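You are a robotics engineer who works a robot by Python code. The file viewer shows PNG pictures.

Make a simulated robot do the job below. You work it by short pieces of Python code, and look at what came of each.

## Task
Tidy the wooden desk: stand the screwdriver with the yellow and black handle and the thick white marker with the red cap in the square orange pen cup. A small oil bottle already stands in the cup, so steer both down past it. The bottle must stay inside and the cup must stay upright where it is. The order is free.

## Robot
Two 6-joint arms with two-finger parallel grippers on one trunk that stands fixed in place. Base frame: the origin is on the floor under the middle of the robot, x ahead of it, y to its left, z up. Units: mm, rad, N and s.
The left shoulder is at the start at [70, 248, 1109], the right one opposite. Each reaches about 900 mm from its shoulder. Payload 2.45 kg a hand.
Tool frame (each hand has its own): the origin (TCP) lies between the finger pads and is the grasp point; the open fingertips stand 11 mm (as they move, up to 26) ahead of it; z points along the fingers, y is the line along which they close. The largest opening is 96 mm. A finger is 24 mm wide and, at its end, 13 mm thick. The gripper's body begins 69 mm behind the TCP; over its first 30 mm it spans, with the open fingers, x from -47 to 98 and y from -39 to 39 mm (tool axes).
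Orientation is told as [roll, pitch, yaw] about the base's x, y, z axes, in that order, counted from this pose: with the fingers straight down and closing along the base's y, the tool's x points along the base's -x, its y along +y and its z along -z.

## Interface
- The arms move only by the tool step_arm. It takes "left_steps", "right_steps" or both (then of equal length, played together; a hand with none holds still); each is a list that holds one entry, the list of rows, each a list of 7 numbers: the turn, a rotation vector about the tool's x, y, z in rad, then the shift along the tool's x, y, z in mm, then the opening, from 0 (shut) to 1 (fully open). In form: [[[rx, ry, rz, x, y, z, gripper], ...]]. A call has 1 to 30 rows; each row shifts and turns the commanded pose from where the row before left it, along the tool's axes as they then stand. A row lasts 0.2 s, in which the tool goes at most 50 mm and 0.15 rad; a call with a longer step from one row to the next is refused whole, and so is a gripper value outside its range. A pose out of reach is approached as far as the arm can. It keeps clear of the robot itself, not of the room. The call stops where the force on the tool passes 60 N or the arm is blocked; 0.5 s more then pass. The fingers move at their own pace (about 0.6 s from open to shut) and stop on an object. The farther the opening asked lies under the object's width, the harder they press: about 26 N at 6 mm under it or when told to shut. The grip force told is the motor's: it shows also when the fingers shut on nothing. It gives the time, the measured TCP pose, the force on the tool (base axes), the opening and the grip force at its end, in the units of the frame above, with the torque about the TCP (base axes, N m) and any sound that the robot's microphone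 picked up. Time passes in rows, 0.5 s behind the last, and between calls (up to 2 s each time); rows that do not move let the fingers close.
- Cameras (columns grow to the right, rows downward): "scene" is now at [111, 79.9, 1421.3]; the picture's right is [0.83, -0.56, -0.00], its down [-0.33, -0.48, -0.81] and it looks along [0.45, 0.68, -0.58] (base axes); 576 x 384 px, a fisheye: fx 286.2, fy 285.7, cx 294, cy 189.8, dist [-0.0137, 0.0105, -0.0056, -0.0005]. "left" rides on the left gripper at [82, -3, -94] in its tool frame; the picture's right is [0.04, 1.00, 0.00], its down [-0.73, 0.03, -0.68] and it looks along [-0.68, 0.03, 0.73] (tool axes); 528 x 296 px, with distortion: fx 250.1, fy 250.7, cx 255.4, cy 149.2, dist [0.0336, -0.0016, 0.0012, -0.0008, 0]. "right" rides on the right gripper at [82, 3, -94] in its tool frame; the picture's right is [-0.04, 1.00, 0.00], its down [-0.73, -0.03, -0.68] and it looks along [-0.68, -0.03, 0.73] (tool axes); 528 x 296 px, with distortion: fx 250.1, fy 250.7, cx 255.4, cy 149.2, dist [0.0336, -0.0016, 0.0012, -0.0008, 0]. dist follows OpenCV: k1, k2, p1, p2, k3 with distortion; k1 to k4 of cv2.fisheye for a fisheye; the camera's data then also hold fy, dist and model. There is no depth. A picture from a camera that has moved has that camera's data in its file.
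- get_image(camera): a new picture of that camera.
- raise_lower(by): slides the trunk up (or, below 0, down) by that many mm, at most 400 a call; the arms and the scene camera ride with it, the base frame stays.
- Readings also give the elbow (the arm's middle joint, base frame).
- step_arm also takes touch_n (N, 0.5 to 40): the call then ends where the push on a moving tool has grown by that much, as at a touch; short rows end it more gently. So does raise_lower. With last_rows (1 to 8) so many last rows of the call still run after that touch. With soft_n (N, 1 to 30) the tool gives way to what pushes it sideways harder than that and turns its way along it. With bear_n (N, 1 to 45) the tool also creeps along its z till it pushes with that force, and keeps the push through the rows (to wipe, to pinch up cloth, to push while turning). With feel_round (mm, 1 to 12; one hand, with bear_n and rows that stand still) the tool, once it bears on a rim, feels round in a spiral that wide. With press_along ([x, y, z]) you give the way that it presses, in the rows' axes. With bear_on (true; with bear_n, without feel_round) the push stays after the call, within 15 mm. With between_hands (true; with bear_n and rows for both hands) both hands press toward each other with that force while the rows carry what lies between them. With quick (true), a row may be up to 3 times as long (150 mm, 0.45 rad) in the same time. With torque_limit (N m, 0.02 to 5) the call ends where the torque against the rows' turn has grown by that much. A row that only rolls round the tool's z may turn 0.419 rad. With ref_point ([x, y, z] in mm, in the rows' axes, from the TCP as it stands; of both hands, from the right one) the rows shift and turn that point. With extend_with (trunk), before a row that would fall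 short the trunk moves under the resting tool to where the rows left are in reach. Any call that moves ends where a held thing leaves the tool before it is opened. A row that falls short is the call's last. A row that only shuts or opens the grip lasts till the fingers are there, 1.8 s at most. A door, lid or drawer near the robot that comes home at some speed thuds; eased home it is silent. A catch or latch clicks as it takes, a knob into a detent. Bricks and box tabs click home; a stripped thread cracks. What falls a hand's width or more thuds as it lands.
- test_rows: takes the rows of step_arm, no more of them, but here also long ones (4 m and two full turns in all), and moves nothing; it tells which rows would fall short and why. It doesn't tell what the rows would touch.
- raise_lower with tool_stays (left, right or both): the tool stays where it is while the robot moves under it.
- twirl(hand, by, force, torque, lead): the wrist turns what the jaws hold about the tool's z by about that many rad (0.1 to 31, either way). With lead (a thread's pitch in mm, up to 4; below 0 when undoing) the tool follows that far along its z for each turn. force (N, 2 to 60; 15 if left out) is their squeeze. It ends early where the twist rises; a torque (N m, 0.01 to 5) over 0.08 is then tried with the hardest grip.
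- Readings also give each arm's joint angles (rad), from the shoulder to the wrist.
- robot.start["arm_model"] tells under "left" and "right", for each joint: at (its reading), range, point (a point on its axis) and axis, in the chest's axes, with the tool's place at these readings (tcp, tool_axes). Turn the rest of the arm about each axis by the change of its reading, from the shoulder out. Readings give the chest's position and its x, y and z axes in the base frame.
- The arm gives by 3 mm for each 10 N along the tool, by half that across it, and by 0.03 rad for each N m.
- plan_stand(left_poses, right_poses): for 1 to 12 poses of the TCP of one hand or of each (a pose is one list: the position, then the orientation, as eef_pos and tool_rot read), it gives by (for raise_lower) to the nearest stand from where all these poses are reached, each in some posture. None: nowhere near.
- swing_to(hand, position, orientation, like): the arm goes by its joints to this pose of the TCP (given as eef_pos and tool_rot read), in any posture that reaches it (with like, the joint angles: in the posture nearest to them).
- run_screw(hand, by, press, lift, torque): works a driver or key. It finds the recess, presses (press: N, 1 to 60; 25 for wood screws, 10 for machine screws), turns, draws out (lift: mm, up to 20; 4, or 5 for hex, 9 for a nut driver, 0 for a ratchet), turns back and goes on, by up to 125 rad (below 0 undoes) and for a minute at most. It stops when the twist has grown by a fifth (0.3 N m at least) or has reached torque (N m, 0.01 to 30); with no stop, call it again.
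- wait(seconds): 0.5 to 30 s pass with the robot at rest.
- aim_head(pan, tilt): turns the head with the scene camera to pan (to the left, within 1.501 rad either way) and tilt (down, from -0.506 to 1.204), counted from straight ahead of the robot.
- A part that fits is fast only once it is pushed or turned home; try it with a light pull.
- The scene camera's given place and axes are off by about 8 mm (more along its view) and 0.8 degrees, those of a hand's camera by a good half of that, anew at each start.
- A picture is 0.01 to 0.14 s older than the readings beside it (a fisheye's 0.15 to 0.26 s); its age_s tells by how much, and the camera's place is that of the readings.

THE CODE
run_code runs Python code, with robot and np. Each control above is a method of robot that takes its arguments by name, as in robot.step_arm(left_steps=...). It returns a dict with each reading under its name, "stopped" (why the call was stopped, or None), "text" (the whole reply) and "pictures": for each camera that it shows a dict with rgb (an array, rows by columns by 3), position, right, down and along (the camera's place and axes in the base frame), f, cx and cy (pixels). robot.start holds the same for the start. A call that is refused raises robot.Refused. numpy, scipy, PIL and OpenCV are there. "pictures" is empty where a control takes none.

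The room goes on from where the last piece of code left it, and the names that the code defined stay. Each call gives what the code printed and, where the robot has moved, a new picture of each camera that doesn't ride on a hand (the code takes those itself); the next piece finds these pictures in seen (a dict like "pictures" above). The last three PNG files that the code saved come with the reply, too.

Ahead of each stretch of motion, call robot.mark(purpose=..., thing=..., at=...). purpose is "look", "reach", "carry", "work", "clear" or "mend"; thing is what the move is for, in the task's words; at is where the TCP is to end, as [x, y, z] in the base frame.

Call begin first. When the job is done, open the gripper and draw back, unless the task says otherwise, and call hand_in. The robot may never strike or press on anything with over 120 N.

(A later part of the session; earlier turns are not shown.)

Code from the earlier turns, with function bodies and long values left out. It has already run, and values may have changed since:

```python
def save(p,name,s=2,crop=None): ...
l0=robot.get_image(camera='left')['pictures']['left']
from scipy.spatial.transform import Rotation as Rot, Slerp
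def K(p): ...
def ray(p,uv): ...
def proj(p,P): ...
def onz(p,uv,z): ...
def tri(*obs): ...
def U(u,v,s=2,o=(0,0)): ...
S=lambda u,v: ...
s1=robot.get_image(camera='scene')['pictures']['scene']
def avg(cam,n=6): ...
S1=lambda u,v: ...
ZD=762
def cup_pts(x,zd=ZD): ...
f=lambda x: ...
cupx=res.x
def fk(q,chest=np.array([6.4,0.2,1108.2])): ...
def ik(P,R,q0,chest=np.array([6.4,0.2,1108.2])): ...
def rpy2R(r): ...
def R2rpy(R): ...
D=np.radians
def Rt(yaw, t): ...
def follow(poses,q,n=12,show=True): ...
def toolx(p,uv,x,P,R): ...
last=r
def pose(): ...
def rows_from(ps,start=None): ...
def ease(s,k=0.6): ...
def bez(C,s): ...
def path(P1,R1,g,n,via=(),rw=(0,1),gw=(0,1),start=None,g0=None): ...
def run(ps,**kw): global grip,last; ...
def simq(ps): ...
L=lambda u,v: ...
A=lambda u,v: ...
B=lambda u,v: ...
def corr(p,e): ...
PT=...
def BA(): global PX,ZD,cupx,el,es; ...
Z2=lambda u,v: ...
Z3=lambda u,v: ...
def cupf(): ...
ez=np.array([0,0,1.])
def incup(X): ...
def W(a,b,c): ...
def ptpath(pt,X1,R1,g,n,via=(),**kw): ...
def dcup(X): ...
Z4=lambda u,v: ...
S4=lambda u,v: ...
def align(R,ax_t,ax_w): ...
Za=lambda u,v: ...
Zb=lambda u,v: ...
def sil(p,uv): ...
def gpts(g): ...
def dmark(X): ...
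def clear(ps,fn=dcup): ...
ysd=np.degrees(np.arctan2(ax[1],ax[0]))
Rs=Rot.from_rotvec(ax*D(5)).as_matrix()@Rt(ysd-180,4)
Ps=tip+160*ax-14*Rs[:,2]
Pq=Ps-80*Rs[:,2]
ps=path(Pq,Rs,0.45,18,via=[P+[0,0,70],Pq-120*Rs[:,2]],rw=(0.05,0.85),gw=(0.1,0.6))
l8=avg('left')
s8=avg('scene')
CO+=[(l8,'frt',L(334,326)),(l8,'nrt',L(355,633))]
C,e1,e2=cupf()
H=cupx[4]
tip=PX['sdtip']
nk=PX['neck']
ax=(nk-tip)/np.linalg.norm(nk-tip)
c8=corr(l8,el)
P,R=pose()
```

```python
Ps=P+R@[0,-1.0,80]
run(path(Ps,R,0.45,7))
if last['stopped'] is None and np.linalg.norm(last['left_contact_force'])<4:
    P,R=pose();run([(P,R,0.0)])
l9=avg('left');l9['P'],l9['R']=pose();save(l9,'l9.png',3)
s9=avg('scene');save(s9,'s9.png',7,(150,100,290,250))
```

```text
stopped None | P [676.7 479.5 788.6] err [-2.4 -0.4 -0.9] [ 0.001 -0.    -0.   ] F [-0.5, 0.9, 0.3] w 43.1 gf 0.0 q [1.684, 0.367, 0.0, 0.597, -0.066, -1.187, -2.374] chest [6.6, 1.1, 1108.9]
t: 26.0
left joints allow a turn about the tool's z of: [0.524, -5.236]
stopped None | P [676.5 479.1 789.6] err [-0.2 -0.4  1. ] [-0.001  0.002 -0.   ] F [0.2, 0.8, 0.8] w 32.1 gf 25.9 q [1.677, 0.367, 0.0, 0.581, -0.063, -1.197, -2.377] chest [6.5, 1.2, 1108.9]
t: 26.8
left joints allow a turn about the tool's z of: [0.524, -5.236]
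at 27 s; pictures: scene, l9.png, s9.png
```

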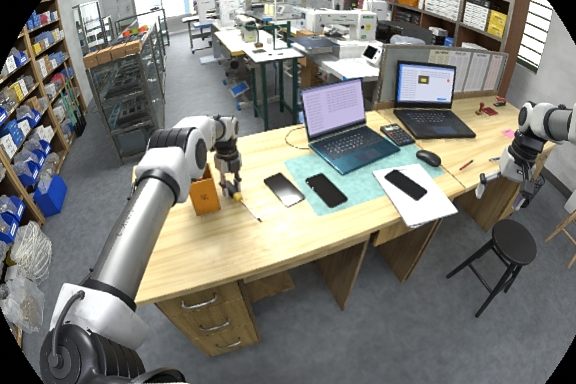

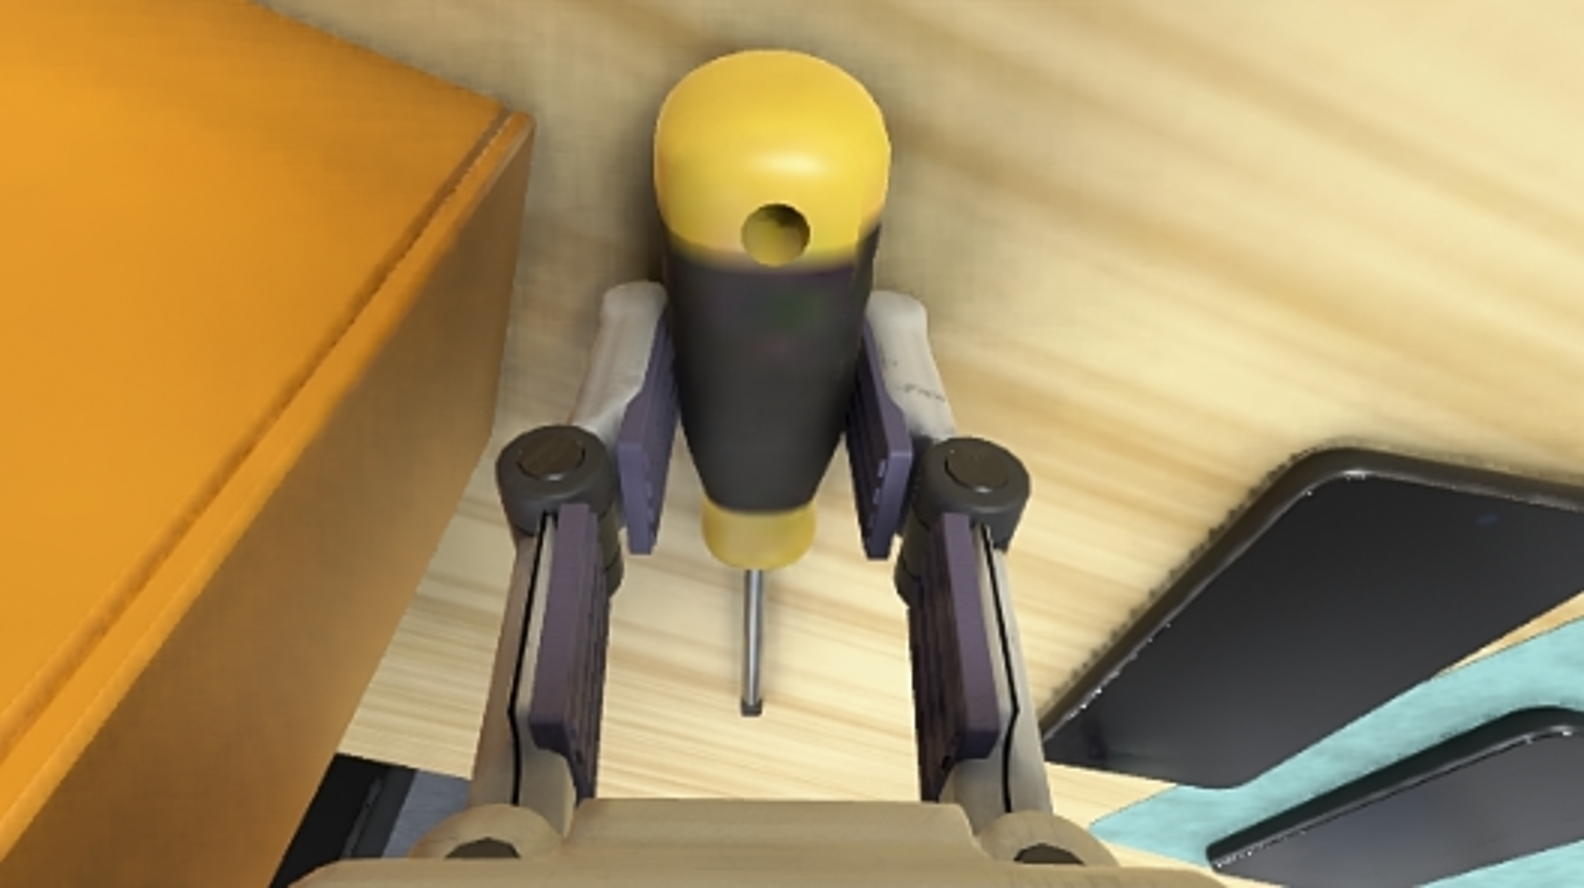

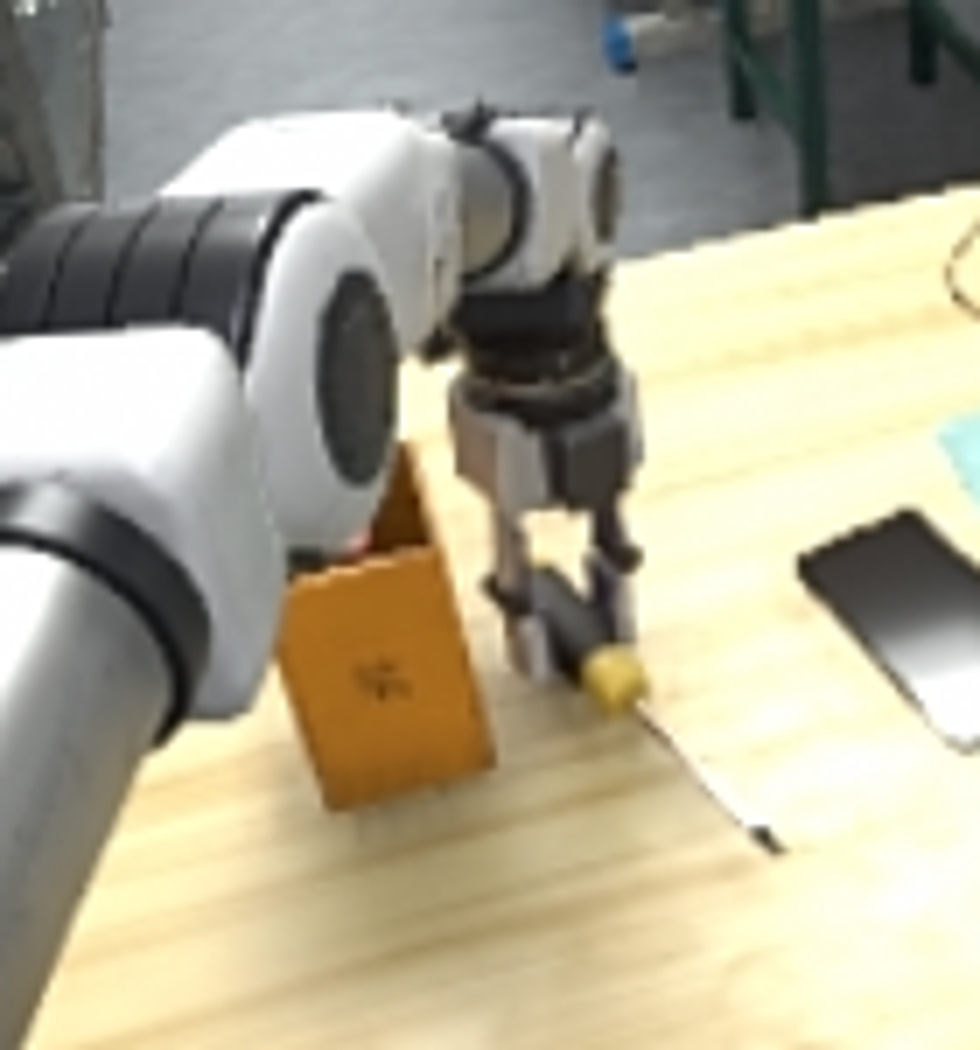

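```python
P,R=pose();c9=corr(l9,el)
tip_t=R.T@(tip-P);print(tip_t,toolx(c9,L(751,716),tip_t[0],P,R));tip_t=toolx(c9,L(751,716),tip_t[0],P,R)
mid_t=R.T@(tip+160*ax+[0,0,1]-P);mid_t[1]=0;print(mid_t);ax_t=(mid_t-tip_t)/np.linalg.norm(mid_t-tip_t)
axw=-9*e1-9.5*e2+126*ez;axw/=np.linalg.norm(axw)
for yw in (-100,-85):
    Rj=align(Rt(yw,-83),ax_t,axw)
    Pj=W(-21,-21,H+25)-Rj@tip_t
    ps=path(Pj,Rj,0,22,via=[P-150*R[:,2],Pj+[60,-35,10]],rw=(0.25,1))
    print(yw,clear(ps),np.round([min(dcup(p_+R_@(tip_t+s*ax_t))-(3 if s<110 else 16) for s in range(0,221,10)) for p_,R_,g in ps]),np.round([incup(p_+R_@tip_t)[2] for p_,R_,g in ps]),sep='\n')
    simq(ps);print(max(np.linalg.norm(w[:3]) for w in rows_from(ps)[0]),robot.test_rows(left_steps=rows_from(ps+[(W(-12,-11.5,3)-Rj@tip_t,Rj,0)]))['text'])
```

```text
[-159.907    0.658   34.676] [-159.907    2.529   33.842]
[-1.158  0.    14.341]
-100
[ 10.  11.  13.  21.  22.  28.  29.  34.  50.  68.  84. 100. 115. 129. 140. 149. 157. 163. 166. 169. 164. 159.]
[25. 26. 27. 28. 29. 29. 29. 39. 56. 68. 76. 84. 91. 88. 79. 65. 48. 33. 22. 20. 21. 22.]
[ 16.  29.  44.  62.  81.  99. 111. 121. 129. 135. 139. 142. 144. 146. 147. 148. 149. 150. 152. 153. 155. 155.]
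[678. 479. 799.] [ 1.66  0.36  0.    0.53 -0.06 -1.24 -2.38] dq 0.05 e 0.0 wr [ 701.  483. 1005.]
[679. 479. 812.] [ 1.69  0.36  0.    0.54 -0.07 -1.25 -2.37] dq 0.03 e 0.0 wr [ 702.  483. 1017.]
[680. 479. 827.] [ 1.72  0.36  0.    0.56 -0.08 -1.26 -2.37] dq 0.03 e 0.0 wr [ 703.  483. 1033.]
[680. 478. 845.] [ 1.76  0.36  0.    0.58 -0.09 -1.28 -2.36] dq 0.04 e 0.0 wr [ 703.  482. 1050.]
[681. 477. 865.] [ 1.8   0.36  0.    0.6  -0.1  -1.3  -2.36] dq 0.04 e 0.0 wr [ 704.  481. 1070.]
[680. 475. 886.] [ 1.86  0.36  0.    0.66 -0.14 -1.28 -2.33] dq 0.06 e 0.0 wr [ 702.  475. 1091.]
[679. 473. 907.] [ 1.94  0.35  0.    0.77 -0.22 -1.23 -2.27] dq 0.11 e 0.0 wr [ 697.  462. 1113.]
[677. 471. 929.] [ 2.03  0.33  0.    0.88 -0.31 -1.17 -2.19] dq 0.11 e 0.0 wr [ 690.  445. 1134.]
[675. 468. 951.] [ 2.11  0.31  0.    0.98 -0.41 -1.11 -2.09] dq 0.11 e 0.0 wr [ 681.  425. 1153.]
[671. 466. 973.] [ 2.18  0.28  0.    1.08 -0.53 -1.06 -1.97] dq 0.12 e 0.0 wr [ 670.  402. 1169.]
[666. 463. 993.] [ 2.24  0.25  0.    1.18 -0.67 -1.02 -1.83] dq 0.14 e 0.0 wr [ 659.  379. 1181.]
[ 661.  461. 1011.] [ 2.29  0.22  0.    1.27 -0.81 -1.   -1.69] dq 0.15 e 0.0 wr [ 647.  356. 1189.]
[ 655.  459. 1027.] [ 2.33  0.18  0.    1.35 -0.95 -0.99 -1.53] dq 0.16 e 0.0 wr [ 635.  334. 1191.]
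[ 648.  458. 1041.] [ 2.36  0.14  0.    1.43 -1.09 -1.   -1.37] dq 0.16 e 0.0 wr [ 623.  314. 1188.]
[ 641.  458. 1053.] [ 2.37  0.11  0.    1.5  -1.23 -1.03 -1.22] dq 0.15 e 0.0 wr [ 612.  298. 1180.]
[ 634.  458. 1062.] [ 2.38  0.08  0.    1.56 -1.35 -1.08 -1.08] dq 0.14 e 0.0 wr [ 601.  284. 1168.]
[ 627.  460. 1069.] [ 2.37  0.06  0.    1.61 -1.46 -1.15 -0.95] dq 0.13 e 0.0 wr [ 592.  275. 1154.]
[ 620.  461. 1073.] [ 2.36  0.05  0.    1.65 -1.55 -1.22 -0.84] dq 0.11 e 0.0 wr [ 584.  268. 1137.]
[ 614.  464. 1076.] [ 2.34  0.04  0.    1.68 -1.62 -1.29 -0.75] dq 0.09 e 0.0 wr [ 577.  265. 1121.]
[ 608.  466. 1077.] [ 2.32  0.04  0.    1.71 -1.68 -1.36 -0.67] dq 0.07 e 0.0 wr [ 571.  265. 1105.]
[ 603.  469. 1077.] [ 2.3   0.05  0.    1.72 -1.72 -1.43 -0.62] dq 0.06 e 0.0 wr [ 567.  266. 1091.]
[ 599.  471. 1076.] [ 2.28  0.05  0.    1.74 -1.76 -1.47 -0.58] dq 0.05 e 0.0 wr [ 564.  267. 1081.]
0.12756345306917233 every row is in reach
-85
[ 10.  11.  14.  22.  23.  29.  29.  35.  51.  69.  86. 102. 117. 130. 141. 150. 157. 162. 166. 169. 164. 159.]
[25. 26. 27. 28. 29. 29. 29. 39. 56. 70. 78. 86. 93. 92. 83. 69. 52. 35. 23. 20. 21. 22.]
[ 16.  29.  44.  62.  81.  99. 111. 121. 129. 135. 140. 142. 144. 146. 147. 148. 149. 150. 152. 153. 155. 155.]
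[678. 479. 799.] [ 1.66  0.36  0.    0.53 -0.06 -1.24 -2.38] dq 0.05 e 0.0 wr [ 701.  483. 1005.]
[679. 479. 812.] [ 1.69  0.36  0.    0.54 -0.07 -1.25 -2.37] dq 0.03 e 0.0 wr [ 702.  483. 1017.]
[680. 479. 827.] [ 1.72  0.36  0.    0.56 -0.08 -1.27 -2.37] dq 0.03 e 0.0 wr [ 703.  483. 1033.]
[681. 478. 845.] [ 1.76  0.36  0.    0.58 -0.09 -1.28 -2.36] dq 0.04 e 0.0 wr [ 704.  482. 1050.]
[681. 477. 865.] [ 1.8   0.36  0.    0.6  -0.1  -1.3  -2.36] dq 0.04 e 0.0 wr [ 704.  481. 1070.]
[681. 475. 886.] [ 1.86  0.36  0.    0.65 -0.14 -1.29 -2.33] dq 0.06 e 0.0 wr [ 703.  475. 1091.]
[680. 473. 907.] [ 1.93  0.35  0.    0.74 -0.22 -1.25 -2.26] dq 0.09 e 0.0 wr [ 699.  461. 1113.]
[678. 471. 929.] [ 2.01  0.33  0.    0.84 -0.31 -1.2  -2.17] dq 0.09 e 0.0 wr [ 694.  444. 1134.]
[676. 468. 951.] [ 2.08  0.3   0.    0.93 -0.41 -1.16 -2.07] dq 0.11 e 0.0 wr [ 688.  423. 1153.]
[672. 465. 973.] [ 2.14  0.27  0.    1.01 -0.52 -1.13 -1.94] dq 0.12 e 0.0 wr [ 681.  400. 1168.]
[668. 463. 993.] [ 2.19  0.23  0.    1.09 -0.64 -1.12 -1.81] dq 0.13 e 0.0 wr [ 674.  377. 1180.]
[ 663.  461. 1011.] [ 2.23  0.2   0.    1.16 -0.76 -1.12 -1.67] dq 0.14 e 0.0 wr [ 666.  353. 1187.]
[ 657.  459. 1027.] [ 2.26  0.16  0.    1.23 -0.88 -1.13 -1.53] dq 0.14 e 0.0 wr [ 659.  330. 1189.]
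[ 651.  458. 1041.] [ 2.28  0.12  0.    1.28 -0.99 -1.16 -1.4 ] dq 0.14 e 0.0 wr [ 652.  310. 1186.]
[ 644.  458. 1053.] [ 2.29  0.09  0.    1.33 -1.1  -1.2  -1.27] dq 0.13 e 0.0 wr [ 646.  293. 1178.]
[ 637.  458. 1062.] [ 2.29  0.07  0.    1.37 -1.19 -1.26 -1.15] dq 0.12 e 0.0 wr [ 640.  280. 1166.]
[ 630.  459. 1068.] [ 2.28  0.05  0.    1.4  -1.28 -1.32 -1.04] dq 0.11 e 0.0 wr [ 635.  270. 1152.]
[ 624.  461. 1073.] [ 2.26  0.03  0.    1.43 -1.35 -1.39 -0.94] dq 0.09 e 0.0 wr [ 631.  265. 1136.]
[ 617.  464. 1075.] [ 2.24  0.03  0.    1.45 -1.41 -1.45 -0.86] dq 0.08 e 0.0 wr [ 628.  262. 1119.]
[ 611.  466. 1077.] [ 2.22  0.03  0.    1.46 -1.46 -1.52 -0.8 ] dq 0.07 e 0.0 wr [ 625.  262. 1104.]
[ 606.  469. 1077.] [ 2.2   0.03  0.    1.47 -1.5  -1.57 -0.74] dq 0.05 e 0.0 wr [ 623.  263. 1090.]
[ 602.  471. 1076.] [ 2.18  0.04  0.    1.48 -1.53 -1.61 -0.71] dq 0.04 e 0.0 wr [ 621.  265. 1080.]
0.1312040824616723 every row is in reach
at 27 s; pictures: scene
```

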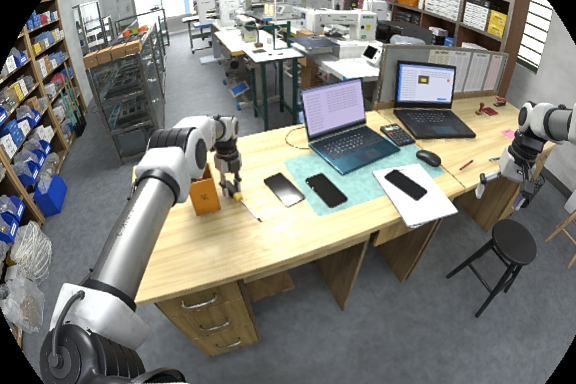

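```python
Pfin=W(-12,-11.5,3)-Rj@tip_t
robot.mark(purpose="carry",thing="screwdriver with the yellow and black handle",at=[float(v) for v in Pfin])
run(ps)
l10=avg('left');l10['P'],l10['R']=pose();save(l10,'l10.png',3);save(l10,'l10z.png',8,(185,150,320,280))
s10=avg('scene');save(s10,'s10.png',7,(150,100,290,250))
print(incup(l10['P']+l10['R']@tip_t))
```

```text
stopped stopped in row 8 (left hand): the held thing left the tool; the commanded pose is now the measured one | P [680.4 471.9 915. ] err [  77.9    1.1 -161.3] [-1.486  0.343 -0.336] F [-0.9, -0.8, -0.1] w 0.1 gf 19.7 q [1.986, 0.346, 0.0, 0.822, -0.253, -1.204, -2.229] chest [6.0, 0.5, 1108.9]
t: 28.7
left joints allow a turn about the tool's z of: [0.698, -5.236]
stopped in row 8 (left hand): the held thing left the tool; the commanded pose is now the measured one
[-135.478 -150.389  115.151]
at 29 s; pictures: scene, l10.png, l10z.png, s10.png
```

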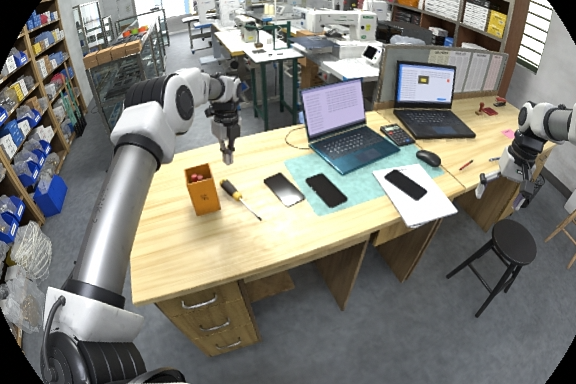

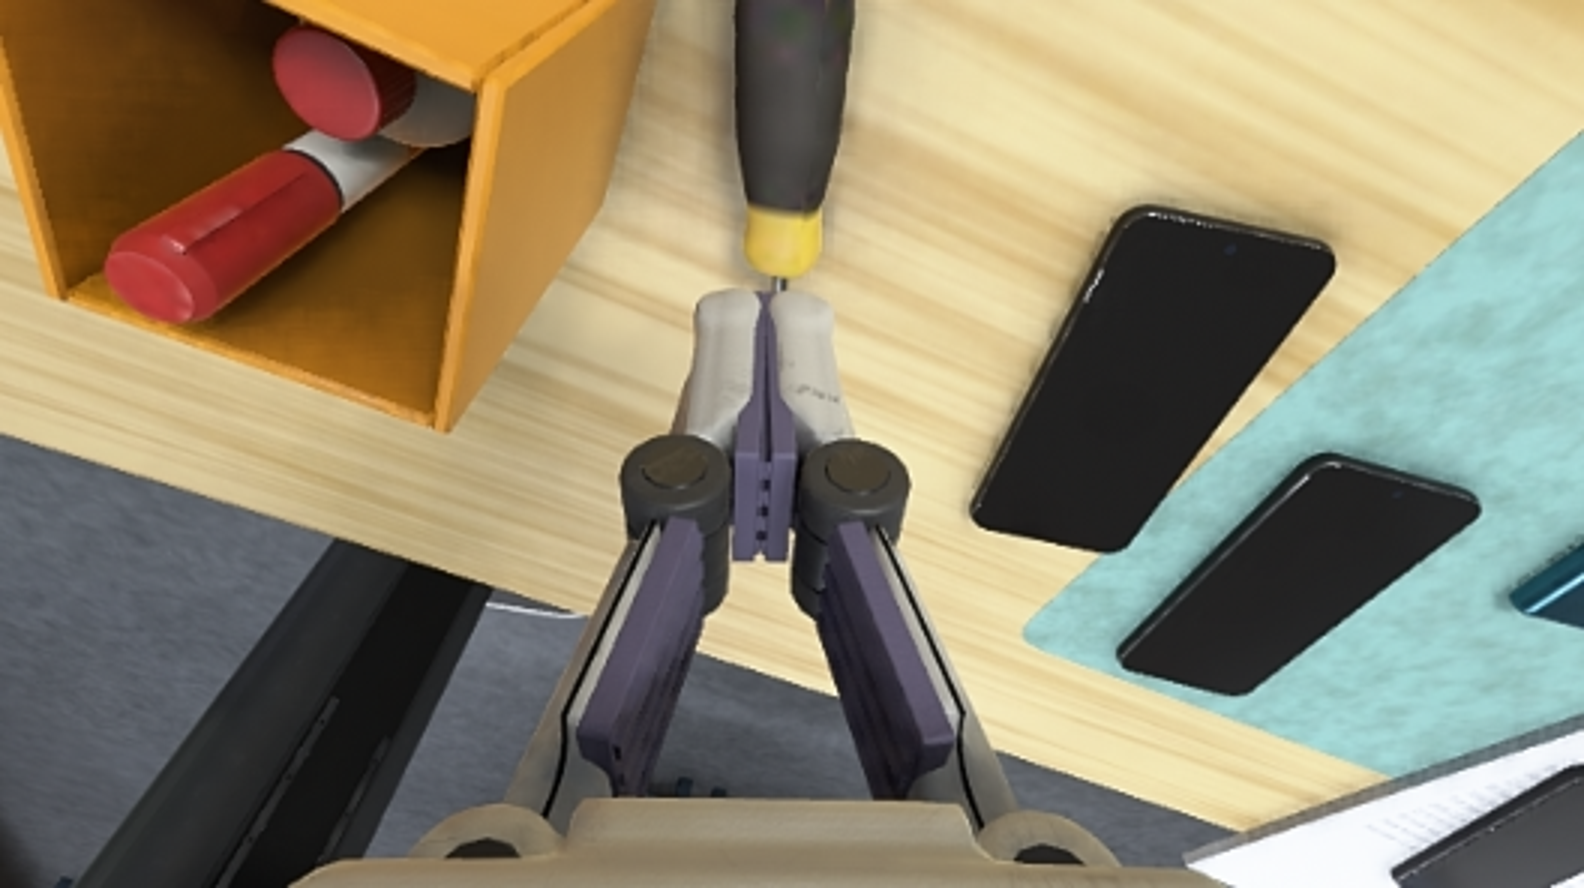

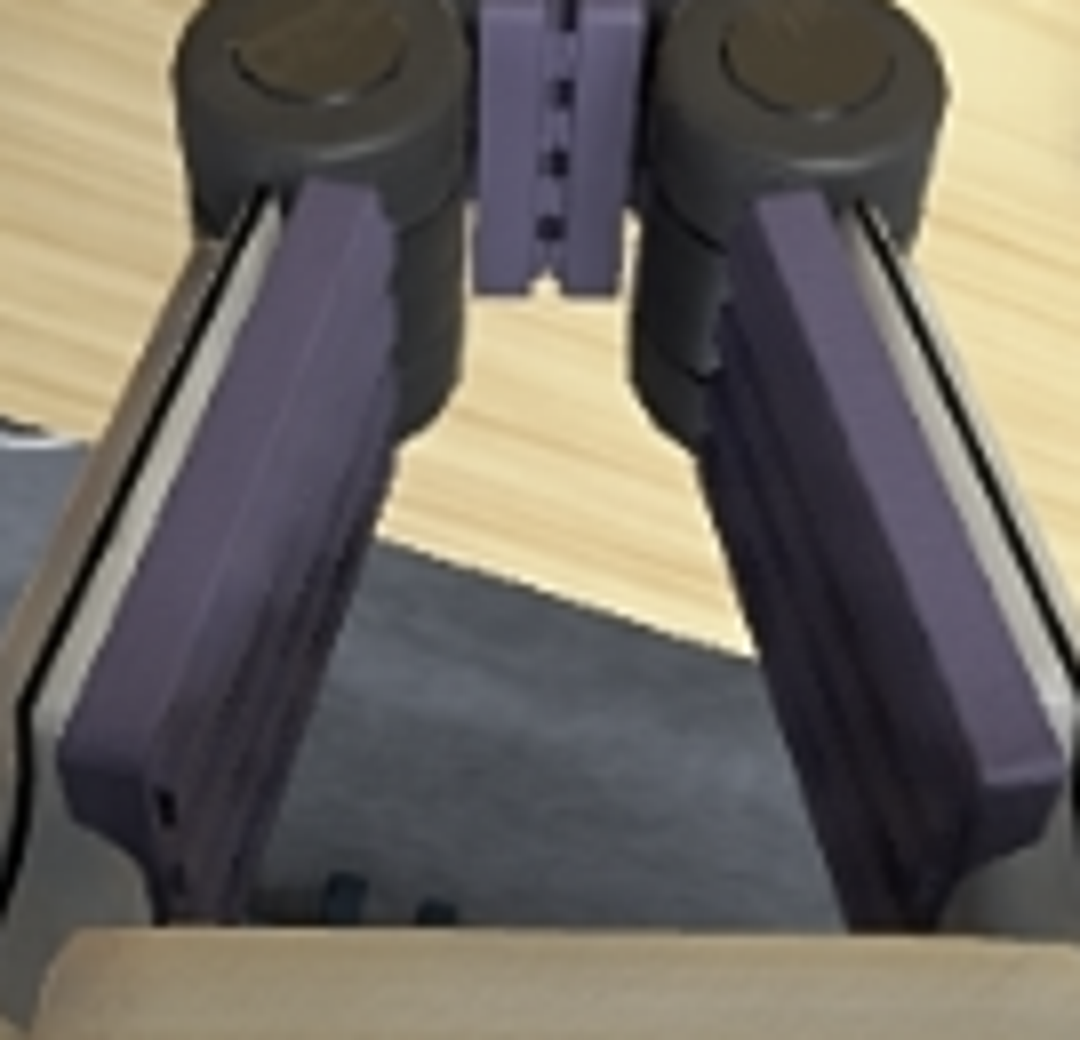

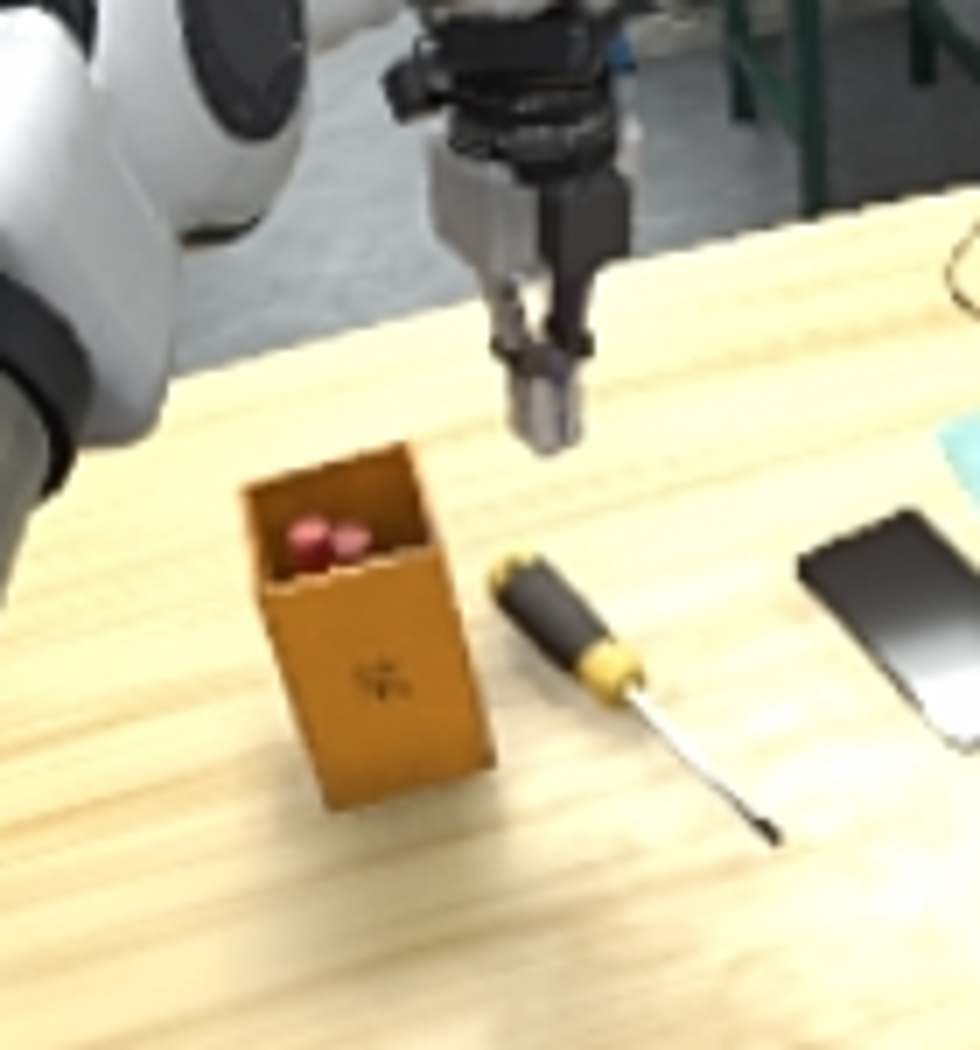

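```python
print(last['text'])
l10=avg('left');l10['P'],l10['R']=pose();save(l10,'a.png',10,(220,0,305,105))
s10=avg('scene');save(s10,'b.png',14,(210,170,275,230));save(s8,'c.png',14,(210,170,275,230))
c10=corr(l10,el)
print([proj(c10,cup_pts(cupx,ZD)[n])[0]*3+1 for n in('frt','nrt','nlt','nrb')])
```

```text
t: 28.7
left_eef_pos: [680.4, 471.9, 915.0]
left_tool_rot: [-0.107, 0.035, -2.015]
left_contact_force: [-0.9, -0.8, -0.1]
left_wrist_torque: [0.0, -0.02, 0.01]
left_gripper_width: 0.1
left_finger_force: 19.7
left_joint angles: [1.986, 0.346, 0.0, 0.822, -0.253, -1.204, -2.229]
left_elbow: [405.2, 377.2, 1222.6]
right_eef_pos: [680.3, -248.6, 1009.8]
right_tool_rot: [0.0, 0.002, -0.001]
right_contact_force: [0.1, 0.5, 0.1]
right_wrist_torque: [-0.01, 0.0, 0.02]
right_gripper_width: 95.8
right_finger_force: 0.2
right_joint angles: [2.262, 0.0, 0.0, 1.129, 0.0, -1.129, 0.0]
right_elbow: [378.4, -249.4, 1324.7]
left joints allow a turn about the tool's z of: [0.698, -5.236]
trunk travel left (down, up): [-593.0, 247.0]
chest position: [6.0, 0.5, 1108.9]
chest axes: [[1.0, 0.0, -0.0047], [0.0, 1.0, -0.0004], [0.0047, 0.0004, 1.0]]
head pan, tilt: [0.401, 0.752]
stopped in row 8 (left hand): the held thing left the tool; the commanded pose is now the measured one
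[array([497.192,  88.676]), array([442.496, 437.056]), array([ 40.829, 296.879]), array([600.268, 203.974])]
at 29 s; pictures: a.png, b.png, c.png
```

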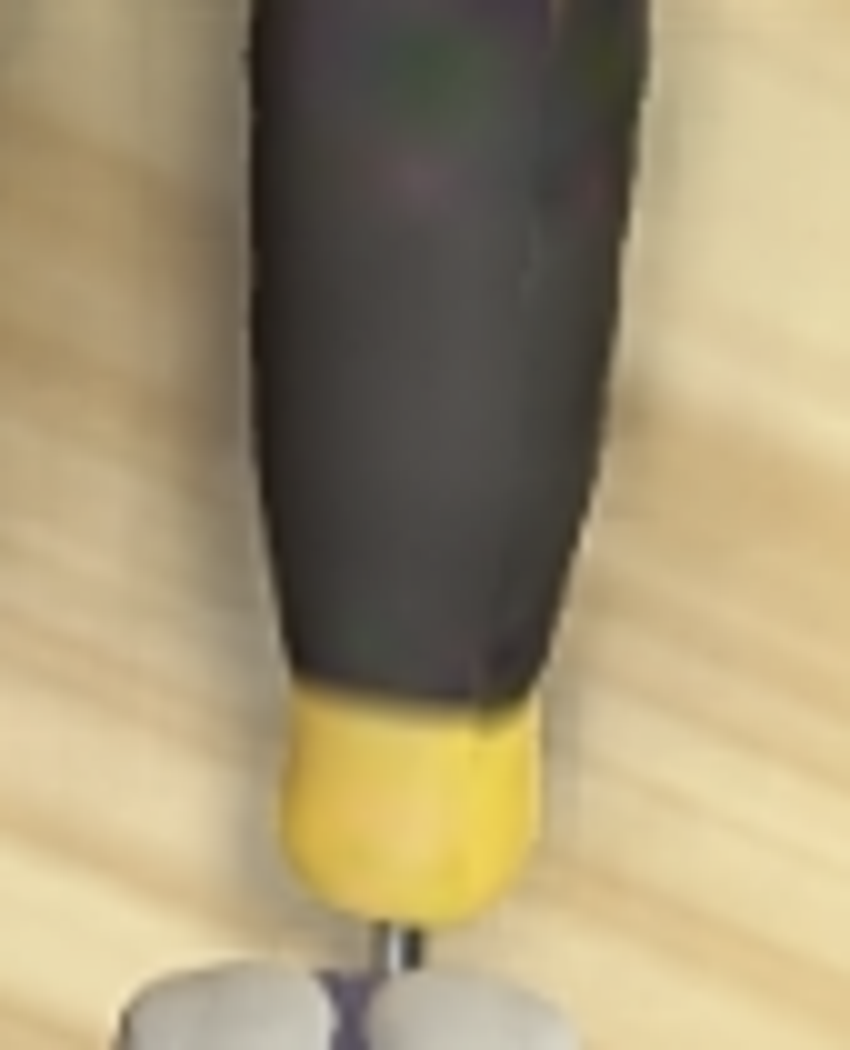

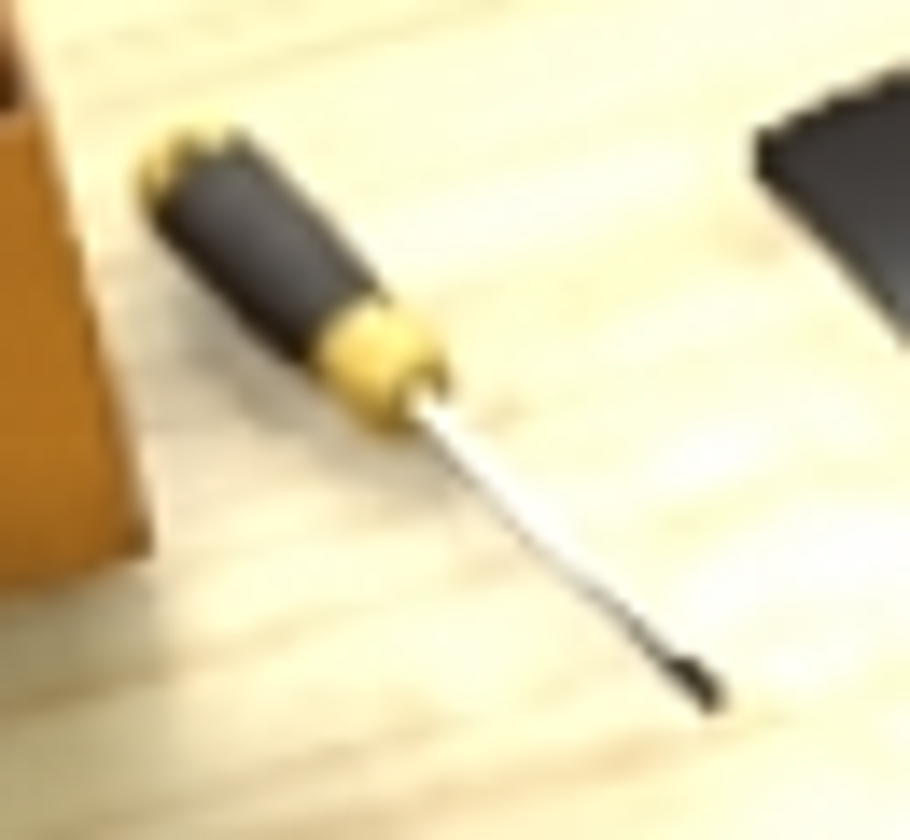

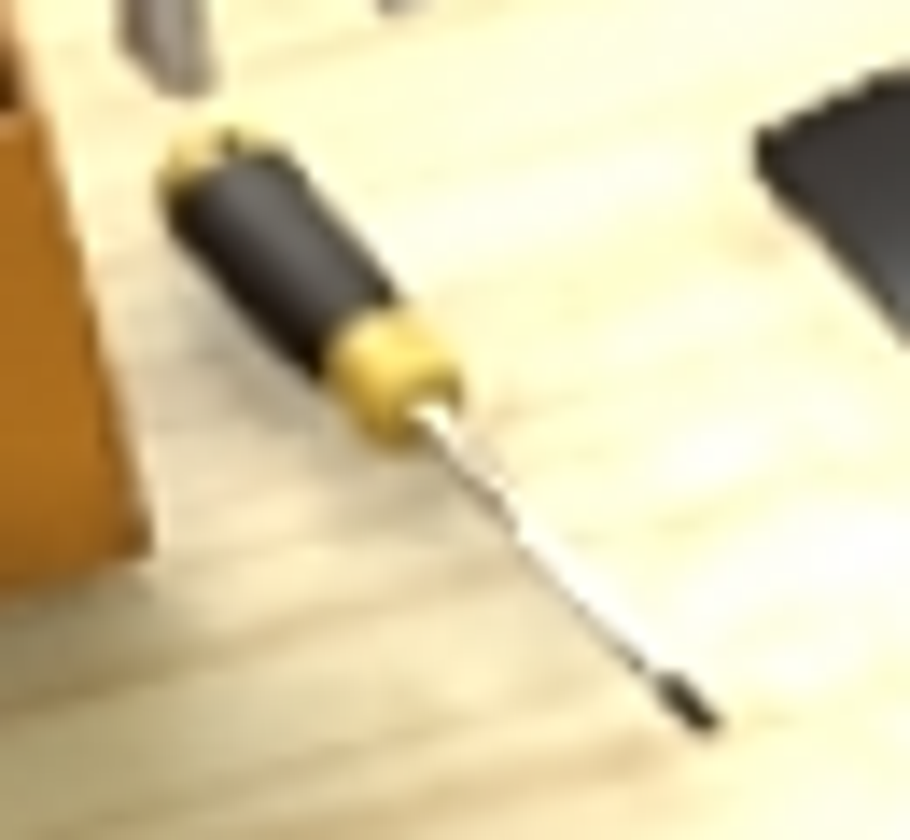

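```python
Zc=lambda u,v:U(u,v,10,(220,0));Zd=lambda u,v:U(u,v,14,(210,170))
pa=onz(c10,Zc(449,40),776);pb=onz(c10,Zc(432,400),774.5);pc=onz(c10,Zc(410,820),772.5)
cs=corr(s10,es);tip2=tip+onz(cs,Zd(717,706),766)-onz(cs,Zd(714,731),766)
print(pa,pb,pc,tip2)
ax2=pb-tip2;ax2/=np.linalg.norm(ax2);print(ax2,(pa-pc)/np.linalg.norm(pa-pc),(pc-tip2)@ax2,(onz(c8,L(756,330),772.5)-tip)@ax)
ysd=np.degrees(np.arctan2(ax2[1],ax2[0]))
Rs=Rot.from_rotvec(ax2*D(3.5)).as_matrix()@Rt(ysd-180,2);Gs=tip2+148*ax2;Ps=Gs-12.5*Rs[:,2];print(Gs,Ps)
Pq=Ps-42*Rs[:,2]
ps=path(Pq,Rs,0.45,6,gw=(0,0.7))
cl=np.r_[clear(ps),clear(path(Ps,Rs,0.45,4,start=(Pq,Rs),g0=0.45))];print(cl)
if cl.min()>=5:
    robot.mark(purpose="mend",thing="screwdriver with the yellow and black handle",at=[float(v) for v in Ps])
    run(ps)
    l11=avg('left');l11['P'],l11['R']=pose();save(l11,'l11.png',3)
```

```text
[688.289 507.835 776.   ] [676.436 481.809 774.5  ] [659.053 444.137 772.5  ] [607.995 338.12  765.953]
[0.429 0.902 0.054] [0.417 0.908 0.05 ] 117.85194058657841 113.93703679679992
[671.547 471.544 773.889] [672.421 471.613 786.359]
[30. 29. 20. 13. 11. 11.  7.  7.  6.  5.]
stopped None | P [676.4 471.9 828.4] err [1.  0.1 0.1] [0.004 0.004 0.001] F [0.3, 0.9, -0.6] w 43.2 gf 0.0 q [1.831, 0.368, 0.0, 0.777, -0.129, -1.105, -2.302] chest [6.4, 1.1, 1108.9]
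t: 31.0
left joints allow a turn about the tool's z of: [0.698, -5.236]
at 31 s; pictures: scene, l11.png
```

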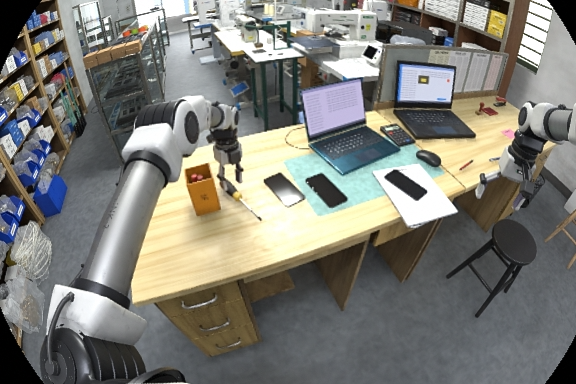

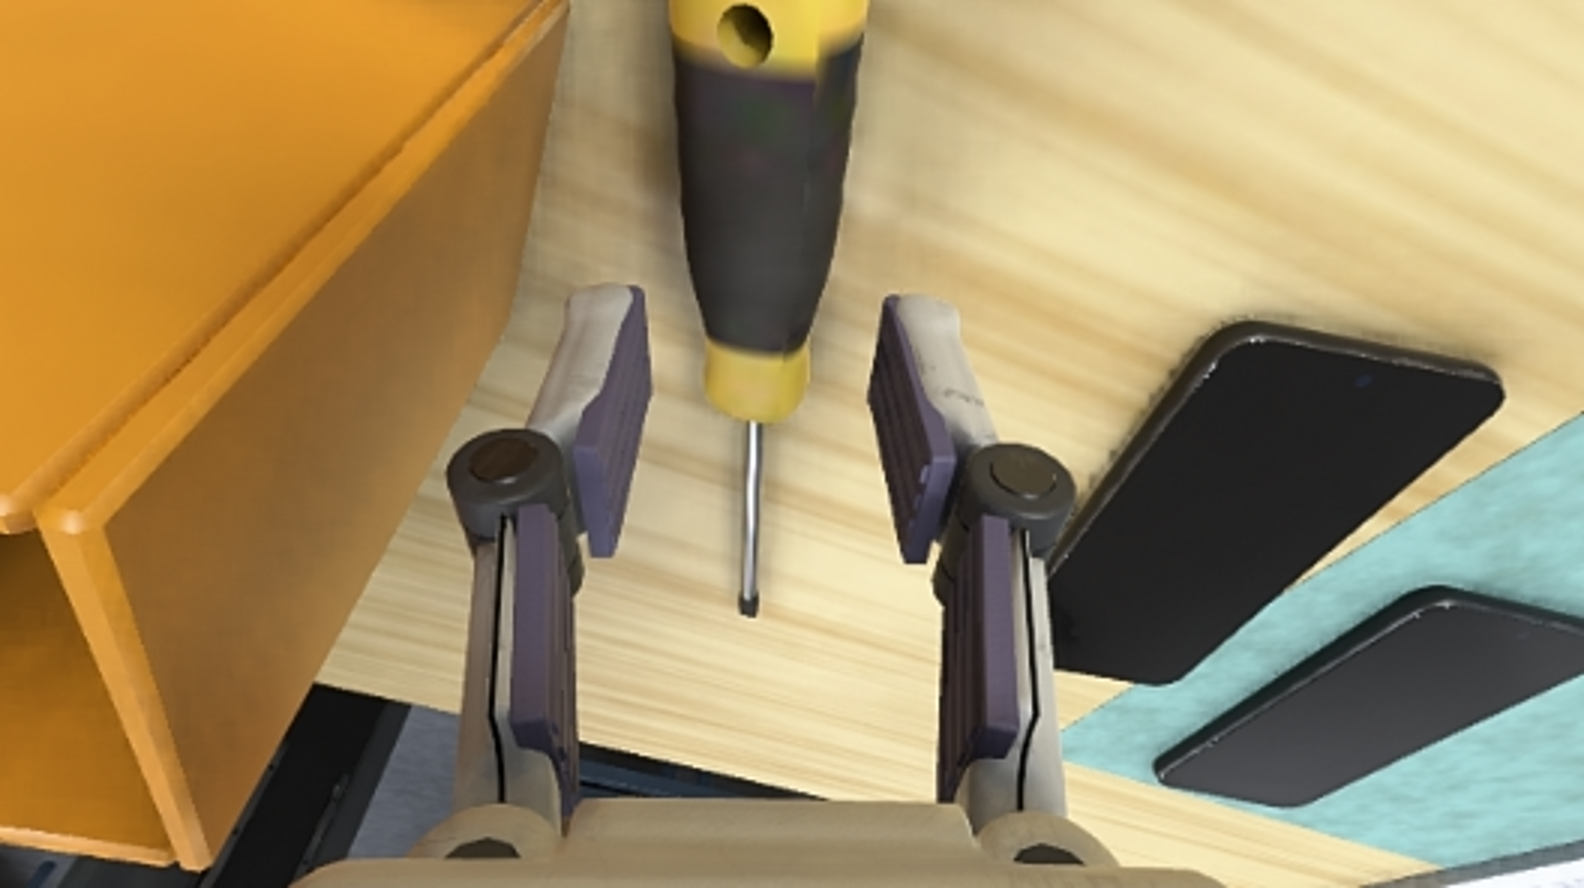

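```python
P,R=pose();c11=corr(l11,el)
for a,b,z in [((674,80),(858,80),776),((680,180),(845,180),775),((686,250),(835,250),774),((695,305),(822,305),773.5),((707,350),(808,350),773),((704,385),(809,385),772.5)]:
    A_=R.T@(onz(c11,L(*a),z)-P);B_=R.T@(onz(c11,L(*b),z)-P);print(((A_+B_)/2).round(1),round(B_[1]-A_[1],1))
print('tip',R.T@(onz(c11,L(748,617),766)-P),onz(c11,L(748,617),766))
print('corner',R.T@(onz(c11,L(104,522),ZD+H)-P),R.T@(cup_pts(cupx,ZD)['frb']-P))
print('desk ahead',[round((P+R@[x,y,0]-[0,0,ZD])[2]/-R[2,2],1) for x in(-12,12) for y in(-28,28)])
```

```text
[38.3 -1.5 51.4] 33.2
[19.3 -1.3 53. ] 32.9
[ 3.3 -1.  54.5] 32.1
[-11.   -0.8  55.5] 29.2
[-24.2  -0.5  56.4] 24.5
[-35.6  -0.3  57.2] 26.6
tip [-150.986    1.278   67.481] [608.551 334.587 766.   ]
corner [ 43.215 -44.233 -61.009] [ 47.517 -38.777  69.221]
desk ahead [np.float64(70.5), np.float64(66.8), np.float64(69.7), np.float64(66.0)]
at 31 s; pictures: none, as the robot has not moved
```

```python
Ps=P+R@[-3,-0.8,42]
run(path(Ps,R,0.45,5),touch_n=4)
P,R=pose()
run([(P+([0,0,1] if last['stopped'] else 0),R,0.0)])
l12=avg('left');l12['P'],l12['R']=pose();save(l12,'l12.png',2)
if 26<last['left_gripper_width']<35:
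    P,R=pose()
    run(path(P-22*R[:,2],R,0,5))
    l13=avg('left');l13['P'],l13['R']=pose();save(l13,'l13.png',2)
    s13=avg('scene');save(s13,'s13.png',7,(150,100,290,250))
```

```text
stopped stopped in row 5 (left hand): the force on the tool changed by as much as was asked; the commanded pose now lies on the row's line, as far along as the tool got | P [670.2 470.9 788.8] err [-1.1  1.5  2.1] [ 0.001 -0.003  0.   ] F [-0.4, 0.4, 1.9] w 43.2 gf 0.2 q [1.768, 0.367, 0.0, 0.784, -0.108, -1.037, -2.309] chest [6.3, 1.0, 1108.9]
t: 33.4
left joints allow a turn about the tool's z of: [0.698, -5.236]
stopped in row 5 (left hand): the force on the tool changed by as much as was asked; the commanded pose now lies on the row's line, as far along as the tool got
stopped None | P [671.9 470.9 786.8] err [ 1.7  0.  -3. ] [-0.009  0.001  0.   ] F [0.7, -0.4, -0.1] w 32.6 gf 26.4 q [1.765, 0.37, 0.0, 0.775, -0.099, -1.044, -2.318] chest [6.4, 1.1, 1108.9]
t: 34.2
left joints allow a turn about the tool's z of: [0.698, -5.236]
stopped None | P [671.7 469.8 808.7] err [-1.8 -1.3 -0. ] [-0.  0.  0.] F [0.5, 0.0, 0.2] w 32.6 gf 26.2 q [1.815, 0.37, 0.0, 0.806, -0.119, -1.061, -2.306] chest [6.4, 1.1, 1108.9]
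t: 35.6
left joints allow a turn about the tool's z of: [0.698, -5.236]
at 36 s; pictures: scene, l12.png, l13.png, s13.png
```

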